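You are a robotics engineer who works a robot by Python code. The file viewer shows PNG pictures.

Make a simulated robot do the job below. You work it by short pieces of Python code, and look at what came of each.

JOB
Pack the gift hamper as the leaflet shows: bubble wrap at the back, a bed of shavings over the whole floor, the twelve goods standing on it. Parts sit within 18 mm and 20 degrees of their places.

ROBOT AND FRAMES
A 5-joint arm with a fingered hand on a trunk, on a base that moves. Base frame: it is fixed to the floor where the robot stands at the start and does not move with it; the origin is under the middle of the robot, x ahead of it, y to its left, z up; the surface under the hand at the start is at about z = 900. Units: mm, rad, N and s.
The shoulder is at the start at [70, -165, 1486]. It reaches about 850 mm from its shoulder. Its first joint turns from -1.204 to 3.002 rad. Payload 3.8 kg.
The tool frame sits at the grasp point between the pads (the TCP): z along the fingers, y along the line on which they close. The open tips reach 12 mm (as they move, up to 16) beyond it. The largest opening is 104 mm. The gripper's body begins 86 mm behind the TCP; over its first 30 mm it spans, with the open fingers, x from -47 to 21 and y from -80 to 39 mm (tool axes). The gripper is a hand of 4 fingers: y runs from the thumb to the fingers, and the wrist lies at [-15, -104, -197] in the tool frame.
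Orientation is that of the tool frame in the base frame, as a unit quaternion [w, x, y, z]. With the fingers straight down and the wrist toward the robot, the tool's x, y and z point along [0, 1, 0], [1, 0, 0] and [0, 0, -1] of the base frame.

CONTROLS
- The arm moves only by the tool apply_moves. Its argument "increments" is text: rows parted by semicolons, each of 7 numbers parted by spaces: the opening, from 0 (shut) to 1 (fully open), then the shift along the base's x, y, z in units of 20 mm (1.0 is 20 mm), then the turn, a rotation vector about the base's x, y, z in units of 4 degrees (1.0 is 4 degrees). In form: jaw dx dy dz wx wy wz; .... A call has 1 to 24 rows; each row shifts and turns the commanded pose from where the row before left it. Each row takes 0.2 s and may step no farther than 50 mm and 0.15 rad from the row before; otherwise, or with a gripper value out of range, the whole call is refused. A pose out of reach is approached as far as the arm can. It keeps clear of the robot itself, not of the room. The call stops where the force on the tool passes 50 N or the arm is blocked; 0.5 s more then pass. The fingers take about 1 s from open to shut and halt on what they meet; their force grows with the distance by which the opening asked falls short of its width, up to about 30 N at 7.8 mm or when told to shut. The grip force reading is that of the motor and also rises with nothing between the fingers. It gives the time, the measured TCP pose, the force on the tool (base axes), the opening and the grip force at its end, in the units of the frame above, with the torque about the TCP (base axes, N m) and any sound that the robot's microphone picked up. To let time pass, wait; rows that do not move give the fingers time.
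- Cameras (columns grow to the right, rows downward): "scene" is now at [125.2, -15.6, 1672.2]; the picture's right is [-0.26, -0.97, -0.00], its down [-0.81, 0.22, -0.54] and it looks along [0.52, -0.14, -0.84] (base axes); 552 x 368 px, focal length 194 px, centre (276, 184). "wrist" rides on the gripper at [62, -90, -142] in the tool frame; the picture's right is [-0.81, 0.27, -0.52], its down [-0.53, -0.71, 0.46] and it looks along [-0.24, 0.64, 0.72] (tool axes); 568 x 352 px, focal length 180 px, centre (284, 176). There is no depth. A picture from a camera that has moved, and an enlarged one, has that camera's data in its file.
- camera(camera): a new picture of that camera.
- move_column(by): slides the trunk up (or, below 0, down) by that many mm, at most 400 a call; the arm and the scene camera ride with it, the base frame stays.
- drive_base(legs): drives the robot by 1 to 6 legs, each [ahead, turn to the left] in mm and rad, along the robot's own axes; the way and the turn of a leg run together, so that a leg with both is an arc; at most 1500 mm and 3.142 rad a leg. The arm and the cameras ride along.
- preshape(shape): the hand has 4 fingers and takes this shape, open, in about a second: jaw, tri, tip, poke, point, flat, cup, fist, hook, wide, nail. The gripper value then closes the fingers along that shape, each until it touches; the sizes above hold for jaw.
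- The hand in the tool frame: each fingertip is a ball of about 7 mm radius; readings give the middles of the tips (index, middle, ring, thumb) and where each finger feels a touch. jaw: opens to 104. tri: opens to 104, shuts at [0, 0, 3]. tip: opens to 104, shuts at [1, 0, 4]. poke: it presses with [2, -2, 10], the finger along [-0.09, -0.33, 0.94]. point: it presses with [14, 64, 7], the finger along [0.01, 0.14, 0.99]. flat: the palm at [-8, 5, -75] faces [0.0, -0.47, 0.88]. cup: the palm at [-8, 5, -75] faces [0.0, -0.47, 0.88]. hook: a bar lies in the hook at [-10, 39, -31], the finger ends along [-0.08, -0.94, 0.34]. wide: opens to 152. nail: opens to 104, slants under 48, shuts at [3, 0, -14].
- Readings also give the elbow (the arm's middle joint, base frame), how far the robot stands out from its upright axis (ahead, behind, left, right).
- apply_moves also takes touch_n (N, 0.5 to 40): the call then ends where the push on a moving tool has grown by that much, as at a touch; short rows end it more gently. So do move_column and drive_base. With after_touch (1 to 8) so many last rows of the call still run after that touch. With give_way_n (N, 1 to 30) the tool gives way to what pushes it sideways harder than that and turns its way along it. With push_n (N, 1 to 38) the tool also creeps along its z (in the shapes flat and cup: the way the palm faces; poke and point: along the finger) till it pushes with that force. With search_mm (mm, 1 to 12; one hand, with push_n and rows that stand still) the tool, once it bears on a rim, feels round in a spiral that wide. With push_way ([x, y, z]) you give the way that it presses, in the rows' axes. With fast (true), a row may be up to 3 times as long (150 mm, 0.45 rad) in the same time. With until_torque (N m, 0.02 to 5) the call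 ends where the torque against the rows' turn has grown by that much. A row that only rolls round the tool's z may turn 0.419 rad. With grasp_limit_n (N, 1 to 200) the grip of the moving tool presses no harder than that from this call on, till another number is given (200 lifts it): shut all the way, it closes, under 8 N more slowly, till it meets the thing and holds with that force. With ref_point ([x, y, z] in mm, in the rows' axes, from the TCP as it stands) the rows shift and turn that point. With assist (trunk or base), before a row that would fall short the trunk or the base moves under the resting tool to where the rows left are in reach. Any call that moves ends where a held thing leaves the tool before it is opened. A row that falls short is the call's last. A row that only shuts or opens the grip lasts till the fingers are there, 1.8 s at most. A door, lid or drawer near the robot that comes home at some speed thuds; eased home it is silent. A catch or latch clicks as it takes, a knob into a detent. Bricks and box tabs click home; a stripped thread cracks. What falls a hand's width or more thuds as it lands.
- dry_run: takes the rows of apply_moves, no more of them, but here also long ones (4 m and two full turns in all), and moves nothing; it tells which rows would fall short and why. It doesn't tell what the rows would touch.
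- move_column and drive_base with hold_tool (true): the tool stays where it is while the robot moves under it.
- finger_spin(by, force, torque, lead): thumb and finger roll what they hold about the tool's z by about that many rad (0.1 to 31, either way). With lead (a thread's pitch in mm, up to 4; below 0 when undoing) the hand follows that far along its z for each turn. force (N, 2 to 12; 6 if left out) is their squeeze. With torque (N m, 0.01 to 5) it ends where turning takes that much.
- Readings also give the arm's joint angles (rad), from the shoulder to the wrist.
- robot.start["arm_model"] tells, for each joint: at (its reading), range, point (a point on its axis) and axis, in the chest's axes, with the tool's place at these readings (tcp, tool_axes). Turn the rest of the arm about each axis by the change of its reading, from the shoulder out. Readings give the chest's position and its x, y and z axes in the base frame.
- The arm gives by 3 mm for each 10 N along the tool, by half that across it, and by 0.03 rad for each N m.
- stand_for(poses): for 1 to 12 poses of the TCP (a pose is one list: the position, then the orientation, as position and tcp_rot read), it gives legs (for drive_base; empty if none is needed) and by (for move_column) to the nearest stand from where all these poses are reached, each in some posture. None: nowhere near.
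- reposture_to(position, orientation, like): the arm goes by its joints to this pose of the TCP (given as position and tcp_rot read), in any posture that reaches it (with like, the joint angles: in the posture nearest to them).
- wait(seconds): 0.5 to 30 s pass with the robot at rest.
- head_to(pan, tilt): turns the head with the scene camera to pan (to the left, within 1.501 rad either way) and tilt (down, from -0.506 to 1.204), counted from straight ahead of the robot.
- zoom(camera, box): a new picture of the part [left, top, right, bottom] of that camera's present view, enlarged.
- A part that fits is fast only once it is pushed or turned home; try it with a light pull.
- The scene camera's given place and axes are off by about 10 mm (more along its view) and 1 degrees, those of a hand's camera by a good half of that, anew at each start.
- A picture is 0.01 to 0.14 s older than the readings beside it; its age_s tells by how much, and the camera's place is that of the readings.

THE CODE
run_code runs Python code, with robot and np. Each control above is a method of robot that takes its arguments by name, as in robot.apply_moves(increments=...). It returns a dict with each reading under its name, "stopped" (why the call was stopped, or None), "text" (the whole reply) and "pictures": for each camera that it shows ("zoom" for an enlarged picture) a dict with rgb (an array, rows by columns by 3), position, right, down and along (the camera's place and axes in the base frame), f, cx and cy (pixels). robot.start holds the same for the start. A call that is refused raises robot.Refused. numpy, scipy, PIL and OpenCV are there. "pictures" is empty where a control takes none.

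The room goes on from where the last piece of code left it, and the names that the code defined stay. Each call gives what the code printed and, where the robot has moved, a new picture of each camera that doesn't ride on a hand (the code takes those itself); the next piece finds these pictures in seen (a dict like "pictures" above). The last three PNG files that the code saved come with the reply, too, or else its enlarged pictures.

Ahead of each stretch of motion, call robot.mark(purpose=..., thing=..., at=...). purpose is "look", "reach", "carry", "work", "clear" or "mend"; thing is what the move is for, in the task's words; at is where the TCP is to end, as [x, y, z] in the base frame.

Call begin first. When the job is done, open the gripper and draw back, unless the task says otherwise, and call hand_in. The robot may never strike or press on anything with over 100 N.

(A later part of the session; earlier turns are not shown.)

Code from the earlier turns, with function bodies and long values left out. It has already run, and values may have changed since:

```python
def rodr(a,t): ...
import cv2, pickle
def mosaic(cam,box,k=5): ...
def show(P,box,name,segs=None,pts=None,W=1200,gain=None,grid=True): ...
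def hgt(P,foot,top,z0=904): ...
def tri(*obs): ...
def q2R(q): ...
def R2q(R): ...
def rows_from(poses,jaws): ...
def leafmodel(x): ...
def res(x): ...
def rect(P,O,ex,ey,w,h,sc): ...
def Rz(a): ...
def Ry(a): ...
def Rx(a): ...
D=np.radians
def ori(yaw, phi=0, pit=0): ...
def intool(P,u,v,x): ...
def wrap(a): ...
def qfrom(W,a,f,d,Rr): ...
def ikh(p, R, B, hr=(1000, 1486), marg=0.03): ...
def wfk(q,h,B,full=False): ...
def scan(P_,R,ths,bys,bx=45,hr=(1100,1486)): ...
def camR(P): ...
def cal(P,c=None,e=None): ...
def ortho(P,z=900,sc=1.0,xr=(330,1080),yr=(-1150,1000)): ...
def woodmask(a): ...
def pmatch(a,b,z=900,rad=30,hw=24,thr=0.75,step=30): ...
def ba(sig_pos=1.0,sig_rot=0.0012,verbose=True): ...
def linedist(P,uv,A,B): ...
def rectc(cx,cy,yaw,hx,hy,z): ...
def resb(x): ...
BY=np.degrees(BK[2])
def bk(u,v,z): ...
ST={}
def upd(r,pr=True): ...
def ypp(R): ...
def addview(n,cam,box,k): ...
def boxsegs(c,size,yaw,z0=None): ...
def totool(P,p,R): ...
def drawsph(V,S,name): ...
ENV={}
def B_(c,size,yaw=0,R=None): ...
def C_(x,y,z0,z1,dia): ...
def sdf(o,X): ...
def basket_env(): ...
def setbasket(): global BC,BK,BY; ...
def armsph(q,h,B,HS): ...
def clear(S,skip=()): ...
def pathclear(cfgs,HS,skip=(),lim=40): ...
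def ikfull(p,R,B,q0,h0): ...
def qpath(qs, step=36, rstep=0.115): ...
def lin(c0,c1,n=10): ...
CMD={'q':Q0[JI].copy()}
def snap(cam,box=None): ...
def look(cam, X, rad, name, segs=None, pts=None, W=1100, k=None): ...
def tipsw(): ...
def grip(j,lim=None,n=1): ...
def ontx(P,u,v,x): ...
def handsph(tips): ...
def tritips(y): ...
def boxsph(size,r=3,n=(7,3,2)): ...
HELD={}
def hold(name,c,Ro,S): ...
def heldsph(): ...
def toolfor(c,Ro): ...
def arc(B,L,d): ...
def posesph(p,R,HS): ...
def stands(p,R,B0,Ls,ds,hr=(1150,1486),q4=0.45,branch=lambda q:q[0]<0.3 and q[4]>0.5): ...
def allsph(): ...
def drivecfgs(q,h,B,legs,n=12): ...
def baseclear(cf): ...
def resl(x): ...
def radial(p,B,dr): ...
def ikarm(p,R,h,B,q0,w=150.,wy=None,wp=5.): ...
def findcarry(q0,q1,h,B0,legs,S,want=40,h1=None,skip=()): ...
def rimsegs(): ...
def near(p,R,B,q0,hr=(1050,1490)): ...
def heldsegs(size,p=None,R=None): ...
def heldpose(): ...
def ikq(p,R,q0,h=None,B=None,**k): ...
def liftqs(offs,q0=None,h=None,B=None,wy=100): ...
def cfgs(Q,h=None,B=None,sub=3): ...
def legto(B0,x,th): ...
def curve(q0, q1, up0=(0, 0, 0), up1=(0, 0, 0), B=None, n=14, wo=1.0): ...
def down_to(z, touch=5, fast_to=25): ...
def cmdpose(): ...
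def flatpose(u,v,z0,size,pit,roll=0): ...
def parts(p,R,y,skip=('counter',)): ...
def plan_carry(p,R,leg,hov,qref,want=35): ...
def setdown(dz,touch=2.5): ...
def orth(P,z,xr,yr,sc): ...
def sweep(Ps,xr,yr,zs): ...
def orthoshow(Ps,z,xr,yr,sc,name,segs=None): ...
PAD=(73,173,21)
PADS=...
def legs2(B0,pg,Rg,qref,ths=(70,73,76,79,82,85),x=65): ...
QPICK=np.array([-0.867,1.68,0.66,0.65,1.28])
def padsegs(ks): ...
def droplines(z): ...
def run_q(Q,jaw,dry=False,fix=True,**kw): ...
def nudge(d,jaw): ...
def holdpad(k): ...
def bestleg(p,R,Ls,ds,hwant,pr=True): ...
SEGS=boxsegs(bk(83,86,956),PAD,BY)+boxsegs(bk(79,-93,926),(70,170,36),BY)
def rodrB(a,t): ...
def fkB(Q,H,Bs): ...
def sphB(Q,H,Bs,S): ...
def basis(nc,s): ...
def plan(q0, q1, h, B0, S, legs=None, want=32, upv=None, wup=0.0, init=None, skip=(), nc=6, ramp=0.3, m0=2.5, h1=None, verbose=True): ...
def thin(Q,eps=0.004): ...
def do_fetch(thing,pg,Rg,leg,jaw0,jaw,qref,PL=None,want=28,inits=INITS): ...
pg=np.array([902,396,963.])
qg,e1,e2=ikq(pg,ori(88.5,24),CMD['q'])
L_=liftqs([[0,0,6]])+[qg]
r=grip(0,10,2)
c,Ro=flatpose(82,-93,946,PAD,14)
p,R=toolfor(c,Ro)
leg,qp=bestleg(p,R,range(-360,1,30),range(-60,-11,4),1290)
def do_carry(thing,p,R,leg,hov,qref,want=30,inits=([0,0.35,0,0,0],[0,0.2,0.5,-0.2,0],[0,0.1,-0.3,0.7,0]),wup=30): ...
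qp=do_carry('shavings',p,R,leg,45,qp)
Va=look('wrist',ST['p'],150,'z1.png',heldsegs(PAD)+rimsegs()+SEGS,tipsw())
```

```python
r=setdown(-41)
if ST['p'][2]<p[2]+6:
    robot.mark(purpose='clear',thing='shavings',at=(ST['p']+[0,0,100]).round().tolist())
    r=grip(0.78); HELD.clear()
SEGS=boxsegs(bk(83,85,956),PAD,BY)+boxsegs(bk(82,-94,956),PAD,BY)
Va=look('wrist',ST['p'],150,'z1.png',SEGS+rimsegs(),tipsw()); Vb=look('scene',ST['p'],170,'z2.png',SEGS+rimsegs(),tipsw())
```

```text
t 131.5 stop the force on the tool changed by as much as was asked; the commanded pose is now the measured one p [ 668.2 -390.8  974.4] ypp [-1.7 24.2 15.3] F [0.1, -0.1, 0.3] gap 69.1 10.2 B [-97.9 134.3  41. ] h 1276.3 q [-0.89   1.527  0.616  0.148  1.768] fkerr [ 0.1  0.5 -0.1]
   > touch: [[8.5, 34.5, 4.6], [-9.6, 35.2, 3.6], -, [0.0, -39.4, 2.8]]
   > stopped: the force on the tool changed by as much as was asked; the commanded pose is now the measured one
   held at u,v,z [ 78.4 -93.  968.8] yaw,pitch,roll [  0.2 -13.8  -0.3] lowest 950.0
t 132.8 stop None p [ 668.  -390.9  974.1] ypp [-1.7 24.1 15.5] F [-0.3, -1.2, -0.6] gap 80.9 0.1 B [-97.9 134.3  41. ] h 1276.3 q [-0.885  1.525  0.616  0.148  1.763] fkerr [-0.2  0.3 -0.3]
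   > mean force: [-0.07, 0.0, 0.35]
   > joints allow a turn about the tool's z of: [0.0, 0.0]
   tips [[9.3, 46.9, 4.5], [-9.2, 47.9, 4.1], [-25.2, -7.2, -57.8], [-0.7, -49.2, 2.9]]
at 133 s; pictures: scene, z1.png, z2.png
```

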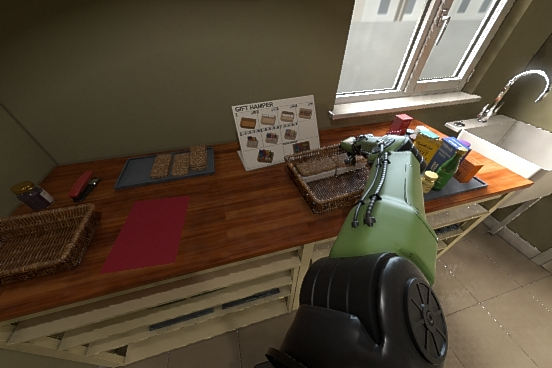

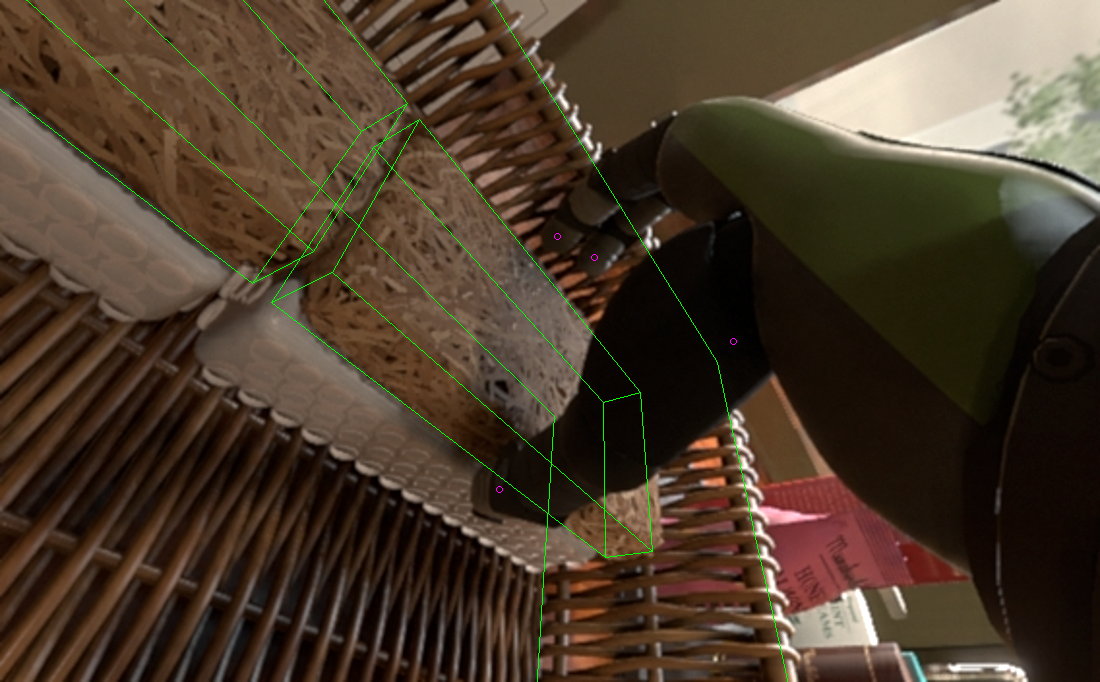

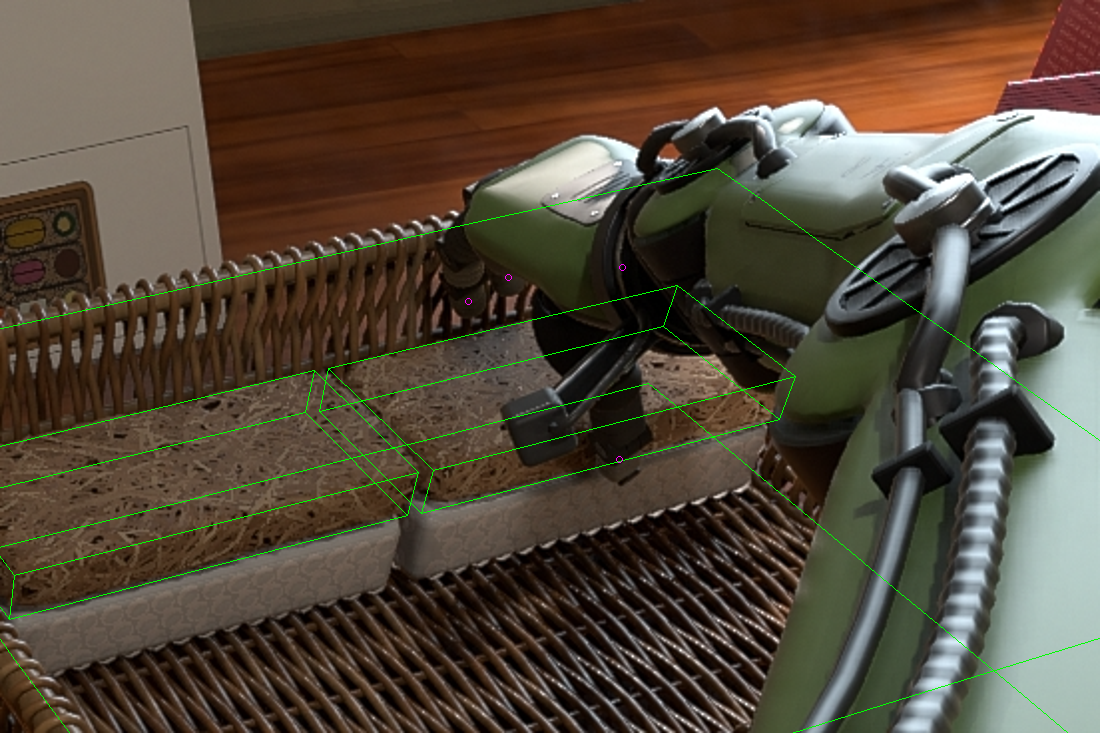

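```python
_hs=handsph
def handsph(tips):
    S=_hs(tips); t=np.array(tips[3],float)
    S=np.insert(S,43,[np.r_[t+[3,-6,5.5],2.5],np.r_[t+[-3,-6,5.5],2.5]],0); return S
def parts(p,R,y,skip=('counter',)):
    H=handsph(tritips(y)); out={}
    for n,sl in (('fing',slice(0,20)),('thumb',slice(30,45)),('body',slice(45,65)),('cam',slice(65,67))):
        cl=clear(posesph(p,R,H[sl]),skip); k=min(cl,key=lambda k:cl[k][0]); out[n]=(k,cl[k][0])
    if HELD:
        cl=clear(posesph(p,R,heldsph()),skip+('floor',)); k=min(cl,key=lambda k:cl[k][0]); out['held']=(k,cl[k][0])
    return out
PAD=(72,173,22); ZF=908.5
ENV['floor']=[B_(bk(0,0,ZF-4),(243,370,8),BY)]
ENV['b1']=[B_(bk(79,-93,ZF+20),(70,170,40),BY)]; ENV['b2']=[B_(bk(80,86,ZF+20),(70,170,40),BY)]
ENV['p1']=[B_(bk(82,-95,ZF+51),PAD,BY)]; ENV['p2']=[B_(bk(83,85,ZF+51),PAD,BY)]
def flatpose(u,v,z0,size,pit,roll=0):
    # lowest edge at z0; u is the middle's place once it has settled flat about that edge
    Ro=Rz(D(BY))@Ry(-D(pit))@Rx(D(roll)); sg=1 if pit>=0 else -1
    c=bk(u-sg*size[0]/2,v,z0)+Ro@[sg*size[0]/2,0,size[2]/2]; c[2]+=abs(np.sin(D(roll)))*size[1]/2*np.cos(D(pit))
    return c,Ro
def fakehold(phi,e,dz=5):
    Rg=ori(90,phi); HELD.update(name='x',c=Rg.T@[e,0,-dz],R=Rg.T@Rz(np.pi/2),S=boxsph(PAD,3,(3,7,2)))
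for phi,e in ((24,12),(19,25)):
    fakehold(phi,e)
    for v in (-90,88):
        for u,pit,z0 in ((-80,-15,1),(-82,-18,2),(-84,-20,3)):
            print(phi,'front',v,u,pit,parts(*toolfor(*flatpose(u,v,ZF+z0,PAD,pit)),46))
ENV['f1']=[B_(bk(-82,-90,ZF+11),PAD,BY)]; ENV['f2']=[B_(bk(-82,88,ZF+11),PAD,BY)]
for phi,e in ((24,12),(19,25)):
    fakehold(phi,e)
    for v in (-90,88):
        for u,pit,z0 in ((-6,15,22),(-6,20,24),(-6,15,32),(-6,20,32),(-6,10,45),(-6,14,45)):
            print(phi,'mid',v,u,pit,z0,parts(*toolfor(*flatpose(u,v,ZF+z0,PAD,pit)),46.5))
del ENV['f1'],ENV['f2']; HELD.clear()
```

```text
24 front -90 -80 -15 {'fing': ('floor', -0.0), 'thumb': ('basket', 0.1), 'body': ('basket', 47.2), 'cam': ('basket', 46.4), 'held': ('basket', 9.6)}
24 front -90 -82 -18 {'fing': ('floor', 0.4), 'thumb': ('basket', 0.9), 'body': ('basket', 53.7), 'cam': ('basket', 52.6), 'held': ('basket', 9.9)}
24 front -90 -84 -20 {'fing': ('floor', 0.9), 'thumb': ('basket', 1.0), 'body': ('basket', 57.7), 'cam': ('basket', 57.0), 'held': ('basket', 10.1)}
24 front 88 -80 -15 {'fing': ('floor', -0.0), 'thumb': ('basket', 0.1), 'body': ('basket', 43.1), 'cam': ('basket', 46.4), 'held': ('basket', 11.6)}
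24 front 88 -82 -18 {'fing': ('floor', 0.4), 'thumb': ('basket', 0.9), 'body': ('basket', 43.9), 'cam': ('basket', 52.1), 'held': ('basket', 11.8)}
24 front 88 -84 -20 {'fing': ('floor', 0.9), 'thumb': ('basket', 1.0), 'body': ('basket', 44.5), 'cam': ('basket', 56.0), 'held': ('basket', 12.1)}
19 front -90 -80 -15 {'fing': ('floor', 0.5), 'thumb': ('basket', 0.1), 'body': ('basket', 50.5), 'cam': ('basket', 56.1), 'held': ('basket', 9.6)}
19 front -90 -82 -18 {'fing': ('floor', 0.9), 'thumb': ('basket', 0.9), 'body': ('basket', 57.1), 'cam': ('basket', 62.4), 'held': ('basket', 9.9)}
19 front -90 -84 -20 {'fing': ('floor', 1.5), 'thumb': ('basket', 1.0), 'body': ('basket', 61.1), 'cam': ('basket', 66.9), 'held': ('basket', 10.1)}
19 front 88 -80 -15 {'fing': ('floor', 0.5), 'thumb': ('basket', 0.1), 'body': ('basket', 40.1), 'cam': ('basket', 56.1), 'held': ('basket', 11.6)}
19 front 88 -82 -18 {'fing': ('floor', 0.9), 'thumb': ('basket', 0.9), 'body': ('basket', 40.4), 'cam': ('basket', 61.7), 'held': ('basket', 11.8)}
19 front 88 -84 -20 {'fing': ('floor', 1.5), 'thumb': ('basket', 1.0), 'body': ('basket', 40.6), 'cam': ('basket', 65.5), 'held': ('basket', 12.1)}
24 mid -90 -6 15 22 {'fing': ('p1', 3.6), 'thumb': ('f1', -0.1), 'body': ('basket', 38.3), 'cam': ('basket', 18.6), 'held': ('f1', 4.1)}
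24 mid -90 -6 20 24 {'fing': ('p1', 6.5), 'thumb': ('f1', 0.4), 'body': ('basket', 29.3), 'cam': ('basket', 11.3), 'held': ('f1', 5.2)}
24 mid -90 -6 15 32 {'fing': ('p1', 3.6), 'thumb': ('f1', 9.9), 'body': ('basket', 46.9), 'cam': ('basket', 28.4), 'held': ('f1', 12.0)}
24 mid -90 -6 20 32 {'fing': ('p1', 8.0), 'thumb': ('f1', 8.4), 'body': ('basket', 36.6), 'cam': ('basket', 19.3), 'held': ('f1', 12.0)}
24 mid -90 -6 10 45 {'fing': ('p1', 3.3), 'thumb': ('f1', 24.4), 'body': ('basket', 68.3), 'cam': ('basket', 50.6), 'held': ('p1', 17.6)}
24 mid -90 -6 14 45 {'fing': ('p1', 8.4), 'thumb': ('f1', 23.2), 'body': ('basket', 60.5), 'cam': ('basket', 43.0), 'held': ('p1', 18.9)}
24 mid 88 -6 15 22 {'fing': ('p2', 4.6), 'thumb': ('f2', -0.1), 'body': ('basket', 38.3), 'cam': ('basket', 17.7), 'held': ('f2', 4.1)}
24 mid 88 -6 20 24 {'fing': ('p2', 7.5), 'thumb': ('f2', 0.4), 'body': ('basket', 29.3), 'cam': ('basket', 11.4), 'held': ('f2', 5.2)}
24 mid 88 -6 15 32 {'fing': ('p2', 4.6), 'thumb': ('f2', 9.9), 'body': ('basket', 46.9), 'cam': ('basket', 27.7), 'held': ('f2', 12.0)}
24 mid 88 -6 20 32 {'fing': ('p2', 8.9), 'thumb': ('f2', 8.4), 'body': ('basket', 36.6), 'cam': ('basket', 19.4), 'held': ('f2', 12.0)}
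24 mid 88 -6 10 45 {'fing': ('p2', 4.1), 'thumb': ('f2', 24.4), 'body': ('basket', 64.4), 'cam': ('basket', 48.2), 'held': ('p2', 18.6)}
24 mid 88 -6 14 45 {'fing': ('p2', 9.0), 'thumb': ('f2', 23.2), 'body': ('basket', 60.5), 'cam': ('basket', 42.2), 'held': ('p2', 19.9)}
19 mid -90 -6 15 22 {'fing': ('p1', 3.7), 'thumb': ('f1', -0.1), 'body': ('basket', 40.5), 'cam': ('basket', 27.6), 'held': ('f1', 4.1)}
19 mid -90 -6 20 24 {'fing': ('p1', 6.7), 'thumb': ('f1', 0.4), 'body': ('basket', 31.6), 'cam': ('basket', 20.7), 'held': ('f1', 5.2)}
19 mid -90 -6 15 32 {'fing': ('p1', 3.8), 'thumb': ('f1', 9.9), 'body': ('basket', 49.2), 'cam': ('basket', 37.6), 'held': ('f1', 12.0)}
19 mid -90 -6 20 32 {'fing': ('p1', 8.4), 'thumb': ('f1', 8.4), 'body': ('basket', 39.0), 'cam': ('basket', 28.7), 'held': ('f1', 12.0)}
19 mid -90 -6 10 45 {'fing': ('p1', 3.7), 'thumb': ('f1', 24.3), 'body': ('basket', 70.7), 'cam': ('basket', 59.7), 'held': ('p1', 17.6)}
19 mid -90 -6 14 45 {'fing': ('p1', 8.9), 'thumb': ('f1', 23.2), 'body': ('basket', 62.9), 'cam': ('basket', 52.3), 'held': ('p1', 18.9)}
19 mid 88 -6 15 22 {'fing': ('p2', 4.7), 'thumb': ('f2', -0.1), 'body': ('basket', 40.5), 'cam': ('basket', 27.5), 'held': ('f2', 4.1)}
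19 mid 88 -6 20 24 {'fing': ('p2', 7.7), 'thumb': ('f2', 0.4), 'body': ('basket', 31.6), 'cam': ('basket', 21.0), 'held': ('f2', 5.2)}
19 mid 88 -6 15 32 {'fing': ('p2', 4.8), 'thumb': ('f2', 9.9), 'body': ('basket', 49.2), 'cam': ('basket', 37.5), 'held': ('f2', 12.0)}
19 mid 88 -6 20 32 {'fing': ('p2', 9.3), 'thumb': ('f2', 8.4), 'body': ('basket', 39.0), 'cam': ('basket', 28.9), 'held': ('f2', 12.0)}
19 mid 88 -6 10 45 {'fing': ('p2', 4.5), 'thumb': ('f2', 24.3), 'body': ('basket', 61.2), 'cam': ('basket', 58.1), 'held': ('p2', 18.6)}
19 mid 88 -6 14 45 {'fing': ('p2', 9.5), 'thumb': ('f2', 23.2), 'body': ('basket', 62.7), 'cam': ('basket', 52.1), 'held': ('p2', 19.9)}
at 133 s; pictures: none, as the robot has not moved
```

```python
Rg=ori(89.3,23); pg=np.array([917,297.5,944.5])
legs2(ST['B'],pg,Rg,QPICK,ths=(52,55,58,61,64,67,70))
fakehold(23,18)
for v in (-90,88):
    p,R=toolfor(*flatpose(-81,v,ZF+5,PAD,-20)); print('front',v)
    for L,d,B,q,h in stands(p,R,(65,330,D(60)),range(-400,1,100),range(-80,1,10),hr=(1150,1486),branch=lambda q:q[0]<0.8): print('  ',L,d,np.round(B[:2]),q.round(2),round(h))
HELD.clear()
```

```text
58 [251.82   0.3 ] [ 65. 325.] [-0.81  1.88  0.56  1.06  1.21] 1121
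61 [260.24   0.35] [ 65. 336.] [-0.82  1.78  0.51  1.07  1.15] 1152
64 [269.47   0.4 ] [ 65. 347.] [-0.83  1.7   0.41  1.13  1.12] 1164
front -90
front 88
   -100 -80 [-22. 299.] [ 0.78  0.16  0.83 -1.17 -0.71] 1387
at 133 s; pictures: none, as the robot has not moved
```

```python
fakehold(23,18)
for pit,u,z0 in ((-20,-81,5),(-10,-78,14)):
  for v in (-90,88):
    p,R=toolfor(*flatpose(u,v,ZF+z0,PAD,pit)); print('front',pit,v,parts(p,R,46)['thumb'])
    for bx in (50,-100):
        print(' bx',bx); scan(p,R,range(-30,61,15),range(-300,401,100),bx=bx,hr=(1150,1486))
HELD.clear()
```

```text
front -20 -90 ('basket', 4.4)
 bx 50
 bx -100
 th 0  0:h1400(0.7,0.3,0.9,-1.2,-0.4)
 th 30  -300:h1300(0.4,0.4,1.7,-1.9,0.1)
front -20 88 ('basket', 4.4)
 bx 50
 th -15  200:h1349(0.4,0.2,1.7,-1.6,-0.6)
 th 0  100:h1385(0.1,0.3,1.9,-1.6,-0.3)
 th 15  0:h1367(-0.0,0.4,2.1,-1.8,0.0)
 th 60  -300:h1433(-0.2,0.5,1.9,-1.9,0.8)
 bx -100
 th 0  200:h1477(0.7,0.3,0.5,-0.9,-0.4)
 th 30  -100:h1403(0.3,0.4,1.5,-1.6,0.2)
front -10 -90 ('basket', 1.2)
 bx 50
 th -15  0:h1414(0.2,0.1,1.6,-1.3,-0.5)
 th 0  -100:h1309(0.2,0.3,2.1,-1.7,-0.2)
 th 30  -200:h1438(-0.4,0.6,2.0,-1.4,0.6) 100:h1463(-1.1,1.3,1.4,-0.4,1.5) 200:h1442(-1.1,1.3,1.0,-0.0,1.4) 300:h1356(-1.1,1.3,0.6,0.5,1.5)
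 th 45  -300:h1418(-0.5,0.7,2.2,-1.6,0.9) 200:h1483(-0.9,1.0,0.6,0.3,1.3)
 th 60  200:h1443(2.4,2.4,0.1,-0.7,-1.8)
 bx -100
 th 60  200:h1205(1.9,2.0,0.1,-1.0,-1.3)
front -10 88 ('basket', 1.2)
 bx 50
 th 0  100:h1412(-0.0,0.3,1.9,-1.4,-0.2)
 th 15  0:h1327(-0.1,0.5,2.3,-1.8,0.1)
 th 30  0:h1455(-0.5,0.7,2.0,-1.3,0.7) 300:h1474(-1.1,1.2,1.3,-0.3,1.4) 400:h1441(-1.1,1.3,1.0,0.1,1.4)
 th 45  -100:h1429(-0.6,0.7,2.2,-1.6,0.9) 400:h1471(-0.9,0.9,0.5,0.4,1.3)
 th 60  -200:h1439(-0.6,0.7,2.1,-1.7,1.1) 400:h1413(2.3,2.4,0.2,-0.9,-1.8)
 bx -100
 th 15  0:h1276(0.4,0.4,1.8,-1.8,-0.1)
 th 30  -100:h1335(0.2,0.5,1.8,-1.7,0.3)
 th 45  -200:h1389(0.1,0.6,1.8,-1.7,0.5)
 th 60  -300:h1457(0.0,0.6,1.5,-1.5,0.8)
at 133 s; pictures: none, as the robot has not moved
```

```python
for phi,pit,u,z0,roll in ((28,-14,-79,12,0),(28,-17,-80,5,-3),(28,-20,-81,2,-3)):
  fakehold(phi,15)
  for v in (-90,88):
    p,R=toolfor(*flatpose(u,v,ZF+z0,PAD,pit,roll)); print('front',phi,pit,roll,v,parts(p,R,46))
    res=[]
    for bx in (55,0,-55):
      for th in range(15,51,5):
        for by in range(50,451,25):
            for q,h in ikh(p,R,(bx,by,D(th)),(1250,1480)):
                if q[0]<-0.5 and q[2]>0.55: res.append((round(h),bx,by,th,q.round(2)))
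    res.sort(key=lambda a:a[0])
    for bx in (55,0,-55): print('   ',[x for x in res if x[1]==bx][:3])
HELD.clear()
```

```text
front 28 -14 0 -90 {'fing': ('floor', 10.8), 'thumb': ('basket', 2.8), 'body': ('basket', 50.7), 'cam': ('basket', 47.3), 'held': ('basket', 12.2)}
    [(1424, 55, 250, 45, array([-1.09,  1.04,  0.56,  0.31,  1.38])), (1443, 55, 225, 40, array([-1.12,  1.13,  0.82,  0.11,  1.4 ])), (1450, 55, 225, 45, array([-1.07,  1.03,  0.68,  0.19,  1.36]))]
    []
    []
front 28 -14 0 88 {'fing': ('floor', 10.8), 'thumb': ('basket', 2.8), 'body': ('basket', 37.8), 'cam': ('basket', 48.5), 'held': ('basket', 14.1)}
    [(1410, 55, 450, 40, array([-1.1 ,  1.11,  0.6 ,  0.32,  1.38])), (1437, 55, 425, 40, array([-1.09,  1.1 ,  0.71,  0.2 ,  1.36])), (1440, 55, 425, 45, array([-1.05,  1.  ,  0.56,  0.3 ,  1.33]))]
    []
    []
front 28 -17 -3 -90 {'fing': ('floor', 6.5), 'thumb': ('basket', 3.4), 'body': ('basket', 51.3), 'cam': ('basket', 42.5), 'held': ('basket', 12.8)}
    []
    []
    []
front 28 -17 -3 88 {'fing': ('floor', 6.5), 'thumb': ('basket', 3.4), 'body': ('basket', 30.5), 'cam': ('basket', 45.2), 'held': ('basket', 12.5)}
    [(1457, 55, 400, 50, array([-1.1 ,  0.94,  0.64,  0.17,  1.33])), (1478, 55, 375, 50, array([-1.09,  0.93,  0.74,  0.06,  1.32]))]
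    []
    []
front 28 -20 -3 -90 {'fing': ('floor', 2.8), 'thumb': ('basket', 4.4), 'body': ('basket', 55.3), 'cam': ('basket', 44.8), 'held': ('basket', 12.1)}
    []
    []
    []
front 28 -20 -3 88 {'fing': ('floor', 2.8), 'thumb': ('basket', 4.4), 'body': ('basket', 29.1), 'cam': ('basket', 46.8), 'held': ('basket', 11.9)}
    []
    []
    []
at 133 s; pictures: none, as the robot has not moved
```

```python
PADS['C1']=([937,296.5,939.5],-0.7)
for k in ('A2','B2','C2'): PADS[k][0][2]=917.5
for k in ('C1','A2','B2','C2'): ENV[k]=[B_(PADS[k][0],(173,72,22),PADS[k][1])]
Rg=ori(89.3,26); pg=np.array([919,297,945.5])
legs2(ST['B'],pg,Rg,QPICK,ths=(55,57,59,61,64))
leg=legto(ST['B'],62,59)
SEGS=boxsegs(bk(83,85,959.5),PAD,BY)+boxsegs(bk(82,-95,959.5),PAD,BY)
Vk=do_fetch('shavings',pg,Rg,leg,0.78,0.84,QPICK)
Va=look('wrist',[900,290,945],110,'z1.png',padsegs(['C1'])+droplines(950),tipsw()); print(tipsw())
```

```text
55 [244.12   0.24] [ 65. 315.] [-0.78  1.94  0.69  0.94  1.2 ] 1115
57 [249.17   0.28] [ 65. 322.] [-0.79  1.86  0.68  0.92  1.15] 1145
59 [254.54   0.31] [ 65. 329.] [-0.8   1.79  0.65  0.92  1.11] 1167
61 [260.24   0.35] [ 65. 336.] [-0.8   1.73  0.61  0.94  1.07] 1184
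64 [269.47   0.4 ] [ 65. 347.] [-0.81  1.65  0.51  1.    1.03] 1199
   plan cost 3561 viol 0.6 qc [-0.774  1.76   0.3    1.254  1.339] of 56 {'basket': (2.3, 1), 'b1': (9.0, 0), 'p1': (4.3, 0)} tilt 8.55859706988047 zmax 1119.0
   plan cost 3830 viol 0.4 qc [-0.786  1.835  0.58   0.949  1.422] of 56 {'basket': (2.7, 1), 'b1': (9.0, 0), 'p1': (4.3, 0)} tilt 8.55859706988047 zmax 1091.0
   plan cost 11235 viol 6.8 qc [-0.789  1.913  0.622  0.838  1.464] of 56 {'basket': (1.0, 1), 'b1': (9.0, 0), 'p1': (1.0, 1)} tilt 15.546016126381815 zmax 1134.0
t 136.1 stop None p [ 674.3 -229.3 1118.7] ypp [57.7 17.6  6.1] F [-0.4, -0.3, -0.3] gap 80.7 0.0 B [-98.8 134.4  41. ] h 1277.2 q [-0.771  1.759  0.305  1.25   1.337] fkerr [ 0.4 -0.5 -1. ]
   > joints allow a turn about the tool's z of: [0.0, 0.0]
t 138.4 stop None p [ 911.2  230.  1119.5] ypp [76.3 17.6  6. ] F [0.6, 0.4, -0.6] gap 80.7 0.2 B [ 64.2 332.3  59.4] h 1277.3 q [-0.771  1.758  0.304  1.253  1.337] fkerr [-0.1 -0.5  0. ]
[-0.801  1.782  0.627  0.94   1.104] 1167.330924984264 {} {'C1': (4.9, 'sph31', '10/10'), 'B2': (3.0, 'sph0', '10/10'), 'C2': (11.1, 'sph0', '10/10')}
t 139.6 stop None p [ 918.6  297.5 1052.8] ypp [89.  25.9  0.1] F [-0.3, 0.0, 0.3] gap 87.2 0.0 B [ 63.4 330.9  59.4] h 1276.9 q [-0.801  1.782  0.637  0.929  1.107] fkerr [ 0.6  0.  -0.8]
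   > joints allow a turn about the tool's z of: [0.0, 0.0]
off [ -0.4   0.5 107.3] [[7.9, 51.2, 3.7], [-7.1, 50.0, 4.0], [-25.7, -6.7, -54.7], [0.4, -51.9, 2.7]]
[array([ 913.929,  348.792, 1046.107]), array([ 927.535,  347.364, 1052.381]), array([ 917.741,  290.714, 1113.221]), array([ 918.586,  245.598, 1050.111])]
at 140 s; pictures: scene, z3.png, z1.png
```

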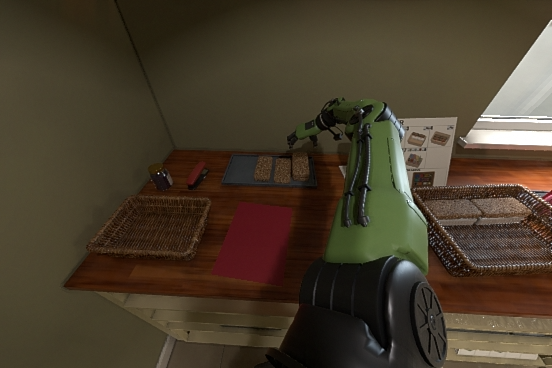

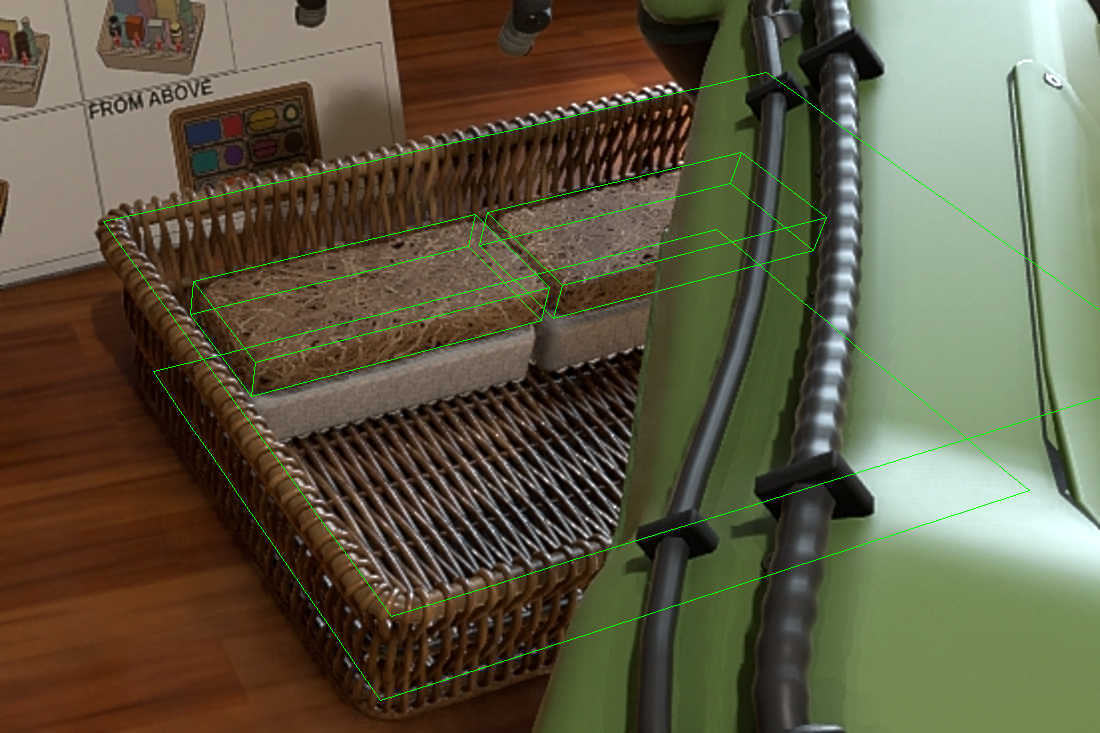

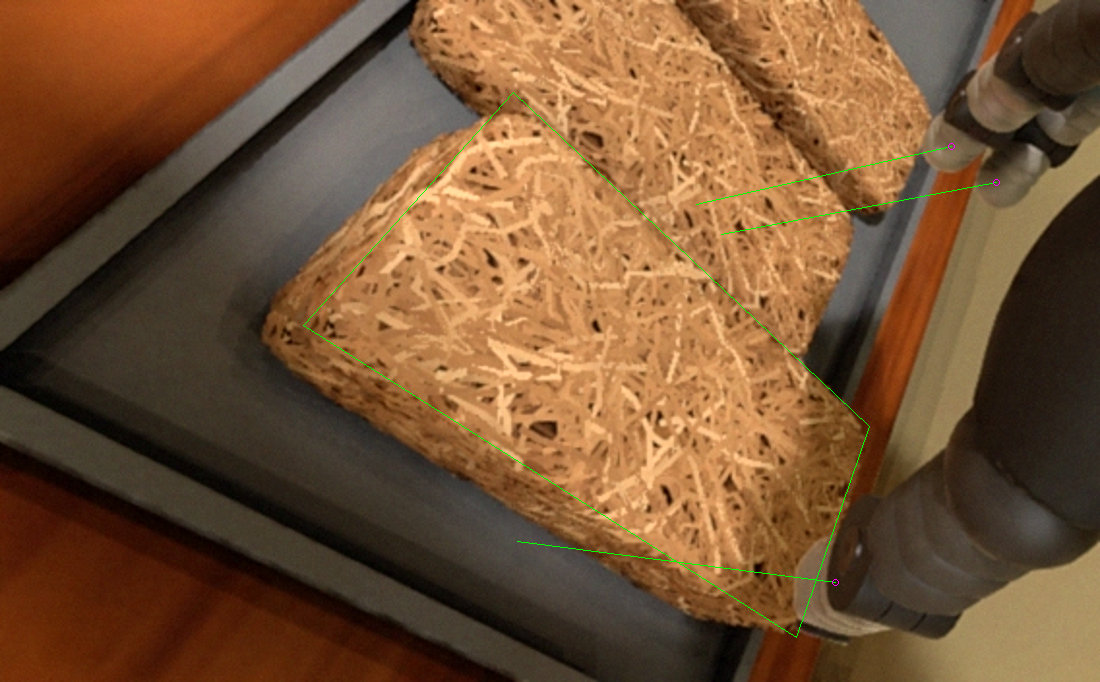

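```python
def shift(Pa,Pb,z,xr,yr,m=30):
    a=orth(Pa,z,xr,yr,2).astype(np.float32).mean(2); b=orth(Pb,z,(xr[0]-m,xr[1]+m),(yr[0]-m,yr[1]+m),2).astype(np.float32).mean(2)
    f=lambda g:cv2.GaussianBlur(g,(0,0),1.5)-cv2.GaussianBlur(g,(0,0),10)
    c=cv2.matchTemplate(f(b),f(a),cv2.TM_CCOEFF_NORMED); _,mx,_,(i,j)=cv2.minMaxLoc(c)
    return np.array([m-j/2,m-i/2]),round(mx,2)
def sink_grip(k,z,Vpre,lim=10):
    global Va
    if ST['p'][2]-z>60: r=upd(robot.move_column(by=float(z+30-ST['p'][2]))); assert 'touch' not in r
    r=upd(robot.move_column(by=float(z-ST['p'][2]),touch_n=3))
    c_=PADS[k][0]; Va=look('wrist',[c_[0]-30,c_[1],c_[2]+10],110,'z1.png',None,tipsw())
    s,mx=shift(Vpre,Va,c_[2]+9.5,(int(c_[0])-75,int(c_[0])-30),(int(c_[1])-22,int(c_[1])+22)); print('shift',s,mx)
    if r['stopped']: CMD['q']=ST['q'].copy()
    assert not r['stopped'] and 'touch' not in r and np.linalg.norm(s)<5
    r=grip(0,lim,2); holdpad(k)
    Va=look('wrist',ST['p'],110,'z1.png',heldsegs(PAD),tipsw())
sink_grip('C1',945,Va)
c,Ro=flatpose(-72,-90,ZF+1,PAD,-10); p,R=toolfor(c,Ro); print(parts(p,R,46))
def bestleg(p,R,Ls,ds,hwant,hmax=1475,q4=0.55):
    out=[]
    for L,d,B,q,h in stands(p,R,ST['B'],Ls,ds,hr=(1200,hmax),q4=q4):
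        q2,h2=near(p,R,(B[0],B[1],B[2]+D(0.5)),q); q3,h3=near(p,R,(B[0],B[1],B[2]-D(0.5)),q)
        if q2 is None or q3 is None: continue
        sens=max(np.abs(q2-q).max(),np.abs(q3-q).max())
        cost=abs(L)/100+abs(d)/25+np.linalg.norm(q-QPICK)*1.2+sens*25+abs(h-hwant)/100
        out.append((cost,L,d,np.round(B[:2]),q,h,sens))
    out.sort(key=lambda a:a[0])
    for o in out[:5]: print(round(o[0],2),o[1],o[2],o[3],o[4].round(2),round(o[5]),round(o[6],3))
    return [[float(out[0][1]),float(D(out[0][2]))]],out[0][4]
leg,qp=bestleg(p,R,range(-200,1,20),range(-50,1,3),1330)
```

```text
t 141.1 stop None p [916.6 298.3 977.4] ypp [89.  25.9  0.2] F [0.7, -0.3, 0.0] gap 87.2 0.1 B [ 63.6 331.1  59.4] h 1201.1 q [-0.799  1.78   0.637  0.932  1.107] fkerr [-0.9  0.8 -0.1]
t 143.5 stop None p [918.4 296.7 943.9] ypp [89.  25.9  0.2] F [-0.7, 0.7, -0.5] gap 87.2 0.1 B [ 64.1 330.4  59.4] h 1168.5 q [-0.799  1.778  0.635  0.93   1.105] fkerr [-0.3  1.5 -0.7]
shift [ 0.5 -0.5] 0.85
t 145.7 stop None p [918.  296.8 943.7] ypp [89.  25.9  0.2] F [-0.2, -0.5, 0.8] gap 69.3 9.8 B [ 63.9 330.4  59.4] h 1168.6 q [-0.799  1.778  0.637  0.929  1.105] fkerr [-0.2  1.1 -0.6]
   > mean force: [-0.11, 0.03, 0.24]
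   > touch: [[9.1, 36.7, 3.7], [-9.0, 36.7, 3.7], -, [-0.5, -36.0, 3.2]]
   > joints allow a turn about the tool's z of: [0.0, 0.0]
   tips [[8.0, 42.2, 3.9], [-9.4, 42.3, 3.9], [-24.7, -4.3, -64.5], [0.4, -42.7, 3.2]]
[-15.265  -0.24   12.071]
{'fing': ('floor', 0.2), 'thumb': ('basket', 3.9), 'body': ('basket', 37.9), 'cam': ('basket', 32.5), 'held': ('basket', 9.6)}
Traceback (most recent call last):
  File "code90", line 30, in <module>
    leg,qp=bestleg(p,R,range(-200,1,20),range(-50,1,3),1330)
           ~~~~~~~^^^^^^^^^^^^^^^^^^^^^^^^^^^^^^^^^^^^^^^^^^
  File "code90", line 29, in bestleg
    return [[float(out[0][1]),float(D(out[0][2]))]],out[0][4]
                   ~~~^^^
IndexError: list index out of range
at 146 s; pictures: scene, z1.png
```

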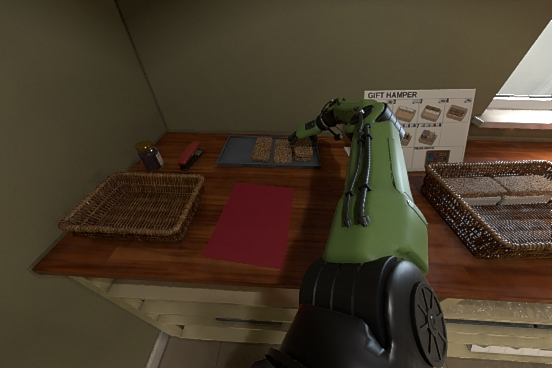

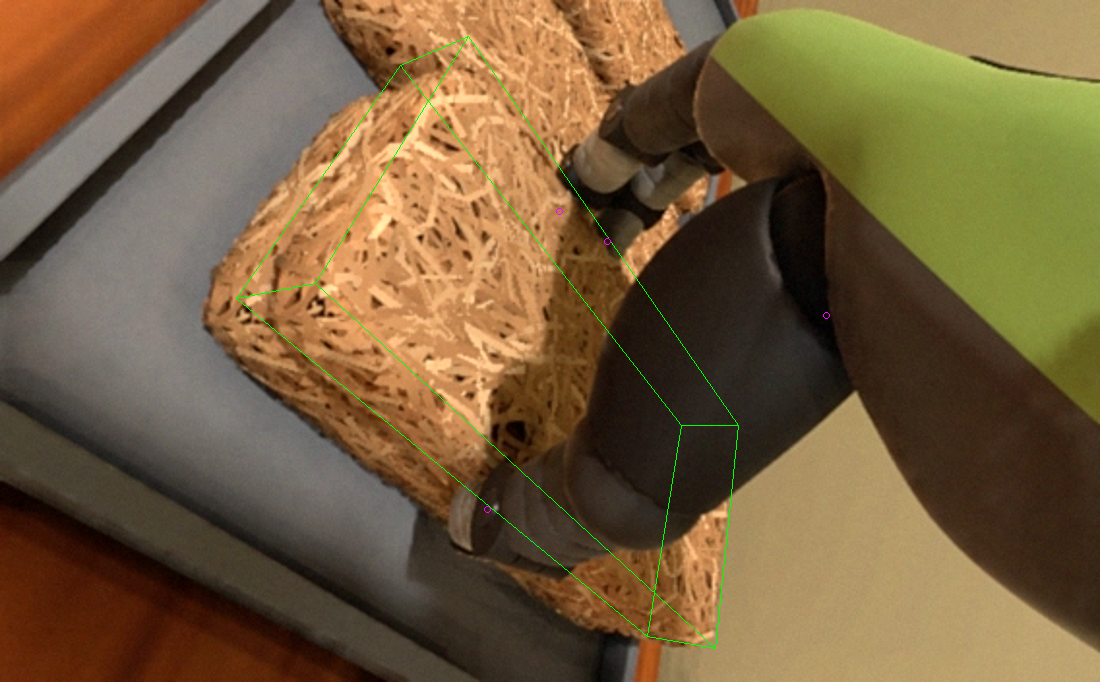

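```python
for v in (88,-90):
  for pit in (-10,-7):
    p,R=toolfor(*flatpose(-72,v,ZF+1,PAD,pit)); print(v,pit,parts(p,R,46)['thumb'])
    for L,d,B,q,h in stands(p,R,ST['B'],(0,-40,-80,-120),range(-45,-9,4),hr=(1200,1486),q4=0.3): print('  ',L,d,np.round(B[:2]),q.round(2),round(h))
```

```text
88 -10 ('basket', 3.9)
   0 -33 [ 64. 330.] [-1.04  1.29  1.33 -0.3   1.34] 1448
   0 -29 [ 64. 330.] [-0.98  1.15  1.22 -0.25  1.25] 1472
   -40 -25 [ 37. 301.] [-1.02  1.17  1.25 -0.3   1.34] 1469
   -120 -13 [ -8. 235.] [-1.05  1.09  1.23 -0.36  1.46] 1486
88 -7 ('basket', 1.9)
   0 -45 [ 64. 330.] [-1.05  1.57  1.53 -0.4   1.45] 1395
   0 -41 [ 64. 330.] [-1.01  1.42  1.46 -0.38  1.35] 1416
   0 -37 [ 64. 330.] [-0.95  1.27  1.37 -0.34  1.24] 1442
   0 -33 [ 64. 330.] [-0.86  1.12  1.23 -0.27  1.12] 1473
   -40 -37 [ 34. 305.] [-1.05  1.45  1.47 -0.42  1.45] 1415
   -40 -33 [ 35. 304.] [-0.99  1.3   1.39 -0.38  1.34] 1440
   -40 -29 [ 36. 302.] [-0.89  1.13  1.26 -0.32  1.2 ] 1472
   -80 -29 [  8. 275.] [-1.04  1.33  1.41 -0.43  1.45] 1437
   -80 -25 [ 10. 272.] [-0.94  1.16  1.3  -0.38  1.31] 1467
   -120 -21 [-15. 240.] [-1.01  1.2   1.35 -0.44  1.44] 1460
-90 -10 ('basket', 3.9)
   -80 -13 [ 16. 267.] [-1.05  1.09  0.33  0.54  1.47] 1353
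-90 -7 ('basket', 1.9)
   0 -41 [ 64. 330.] [-1.06  1.52  0.74  0.35  1.46] 1312
   0 -37 [ 64. 330.] [-1.04  1.43  0.66  0.39  1.42] 1321
   0 -33 [ 64. 330.] [-1.02  1.35  0.56  0.45  1.4 ] 1326
   0 -29 [ 64. 330.] [-1.    1.27  0.44  0.53  1.38] 1326
   -40 -33 [ 35. 304.] [-1.05  1.4   0.68  0.34  1.46] 1335
   -40 -29 [ 36. 302.] [-1.02  1.31  0.59  0.39  1.42] 1343
   -40 -25 [ 37. 301.] [-1.    1.23  0.48  0.46  1.4 ] 1346
   -40 -21 [ 38. 300.] [-0.97  1.16  0.34  0.55  1.38] 1344
   -80 -29 [  8. 275.] [-1.06  1.37  0.71  0.28  1.49] 1349
   -80 -25 [ 10. 272.] [-1.03  1.28  0.63  0.32  1.45] 1359
   -80 -21 [ 12. 270.] [-1.    1.19  0.52  0.39  1.42] 1366
   -80 -17 [ 14. 269.] [-0.96  1.11  0.38  0.47  1.4 ] 1368
   -120 -21 [-15. 240.] [-1.04  1.24  0.66  0.26  1.49] 1375
   -120 -17 [-12. 238.] [-1.    1.15  0.55  0.31  1.45] 1385
   -120 -13 [ -8. 235.] [-0.96  1.07  0.42  0.39  1.41] 1391
at 146 s; pictures: none, as the robot has not moved
```

```python
c,Ro=flatpose(-71,-90,ZF+1,PAD,-8.5); p,R=toolfor(c,Ro); print(parts(p,R,46))
leg=[[0.0,float(D(-35))]]; qp,hp=near(p,R,arc(ST['B'],*leg[0]),np.array([-1.04,1.4,0.6,0.4,1.4])); print(qp,hp)
assert qp[0]>-1.11
qp=do_carry('shavings',p,R,leg,50,qp)
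Va=look('wrist',ST['p'],150,'z1.png',heldsegs(PAD)+rimsegs(),tipsw()); Vb=look('scene',ST['p'],190,'z2.png',heldsegs(PAD)+rimsegs(),tipsw())
Vp=look('scene',[925,380,930],150,'z3.png',padsegs(['A2','B2','C2']))
```

```text
{'fing': ('floor', 0.5), 'thumb': ('basket', 3.9), 'body': ('basket', 34.8), 'cam': ('basket', 29.6), 'held': ('basket', 9.6)}
[-1.074  1.416  0.617  0.43   1.447] 1319.187018712392
   plan cost 3704 viol 0.4 qc [-0.835  1.808  0.36   1.007  1.312] of 56 {'basket': (17.6, 55)} tilt 8.490359117339299 zmax 1212.0
   plan cost 5951 viol 0.5 qc [-0.825  1.664  0.299  1.716  0.939] of 56 {'basket': (17.6, 55), 'p1': (23.3, 48)} tilt 16.774697987640163 zmax 1167.0
   plan cost 9290 viol 0.1 qc [-0.857  1.752  0.376  1.663  0.925] of 56 {'basket': (17.6, 55)} tilt 27.782874926458888 zmax 1197.0
t 148.6 stop None p [ 918.9  296.6 1142.2] ypp [89.1 25.8  0.2] F [1.0, 0.2, -0.2] gap 69.0 10.0 B [ 63.8 331.1  59.4] h 1366.5 q [-0.799  1.78   0.635  0.932  1.107] fkerr [ 0.7 -0.3 -1.2]
   > touch: [[9.3, 37.3, 4.2], [-9.5, 38.1, 3.7], -, [-0.6, -37.3, 3.2]]
t 150.2 stop None p [ 952.9  236.  1207.9] ypp [73.8 27.4  1.6] F [0.2, -0.2, 0.4] gap 68.6 10.2 B [ 63.3 330.9  59.4] h 1366.5 q [-0.834  1.806  0.363  1.005  1.309] fkerr [0.4 1.1 0.1]
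   > touch: [[8.2, 36.7, 3.8], [-8.7, 36.9, 4.5], -, [1.8, -36.7, 3.1]]
   > joints allow a turn about the tool's z of: [0.0, 0.0]
t 152.4 stop None p [ 734.9 -260.6 1207.6] ypp [38.6 27.3  1.4] F [0.2, 0.0, 0.2] gap 68.4 10.1 B [ 63.8 331.4  24. ] h 1366.5 q [-0.834  1.808  0.365  1.007  1.309] fkerr [ 0.6 -1.  -0.4]
   > touch: [[8.0, 37.2, 3.7], [-9.4, 36.5, 3.9], -, [0.2, -36.8, 3.6]]
[-1.077  1.424  0.618  0.431  1.451] 1317.189835424197 {'basket': (17.5, 'sph43', '33/33')}
t 155.2 stop None p [ 519.6 -391.2  978.6] ypp [ 9.  25.6 -9.4] F [-0.7, 0.8, -0.9] gap 68.3 9.9 B [ 64.6 330.4  24.1] h 1367.0 q [-1.075  1.422  0.616  0.438  1.443] fkerr [-1.1 -1.  -1. ]
   > touch: [[8.6, 36.6, 5.3], [-8.5, 37.2, 3.9], -, [0.4, -37.3, 3.4]]
   > joints allow a turn about the tool's z of: [0.0, 0.0]
   held at u,v,z [-69.7 -91.4 974.5] yaw,pitch,roll [ 0.4  8.7 -0. ] lowest 958.6
target [ 520.343 -389.755  929.821] off [-0.7 -1.4 48.8]
at 155 s; pictures: scene, z1.png, z2.png, z3.png
```

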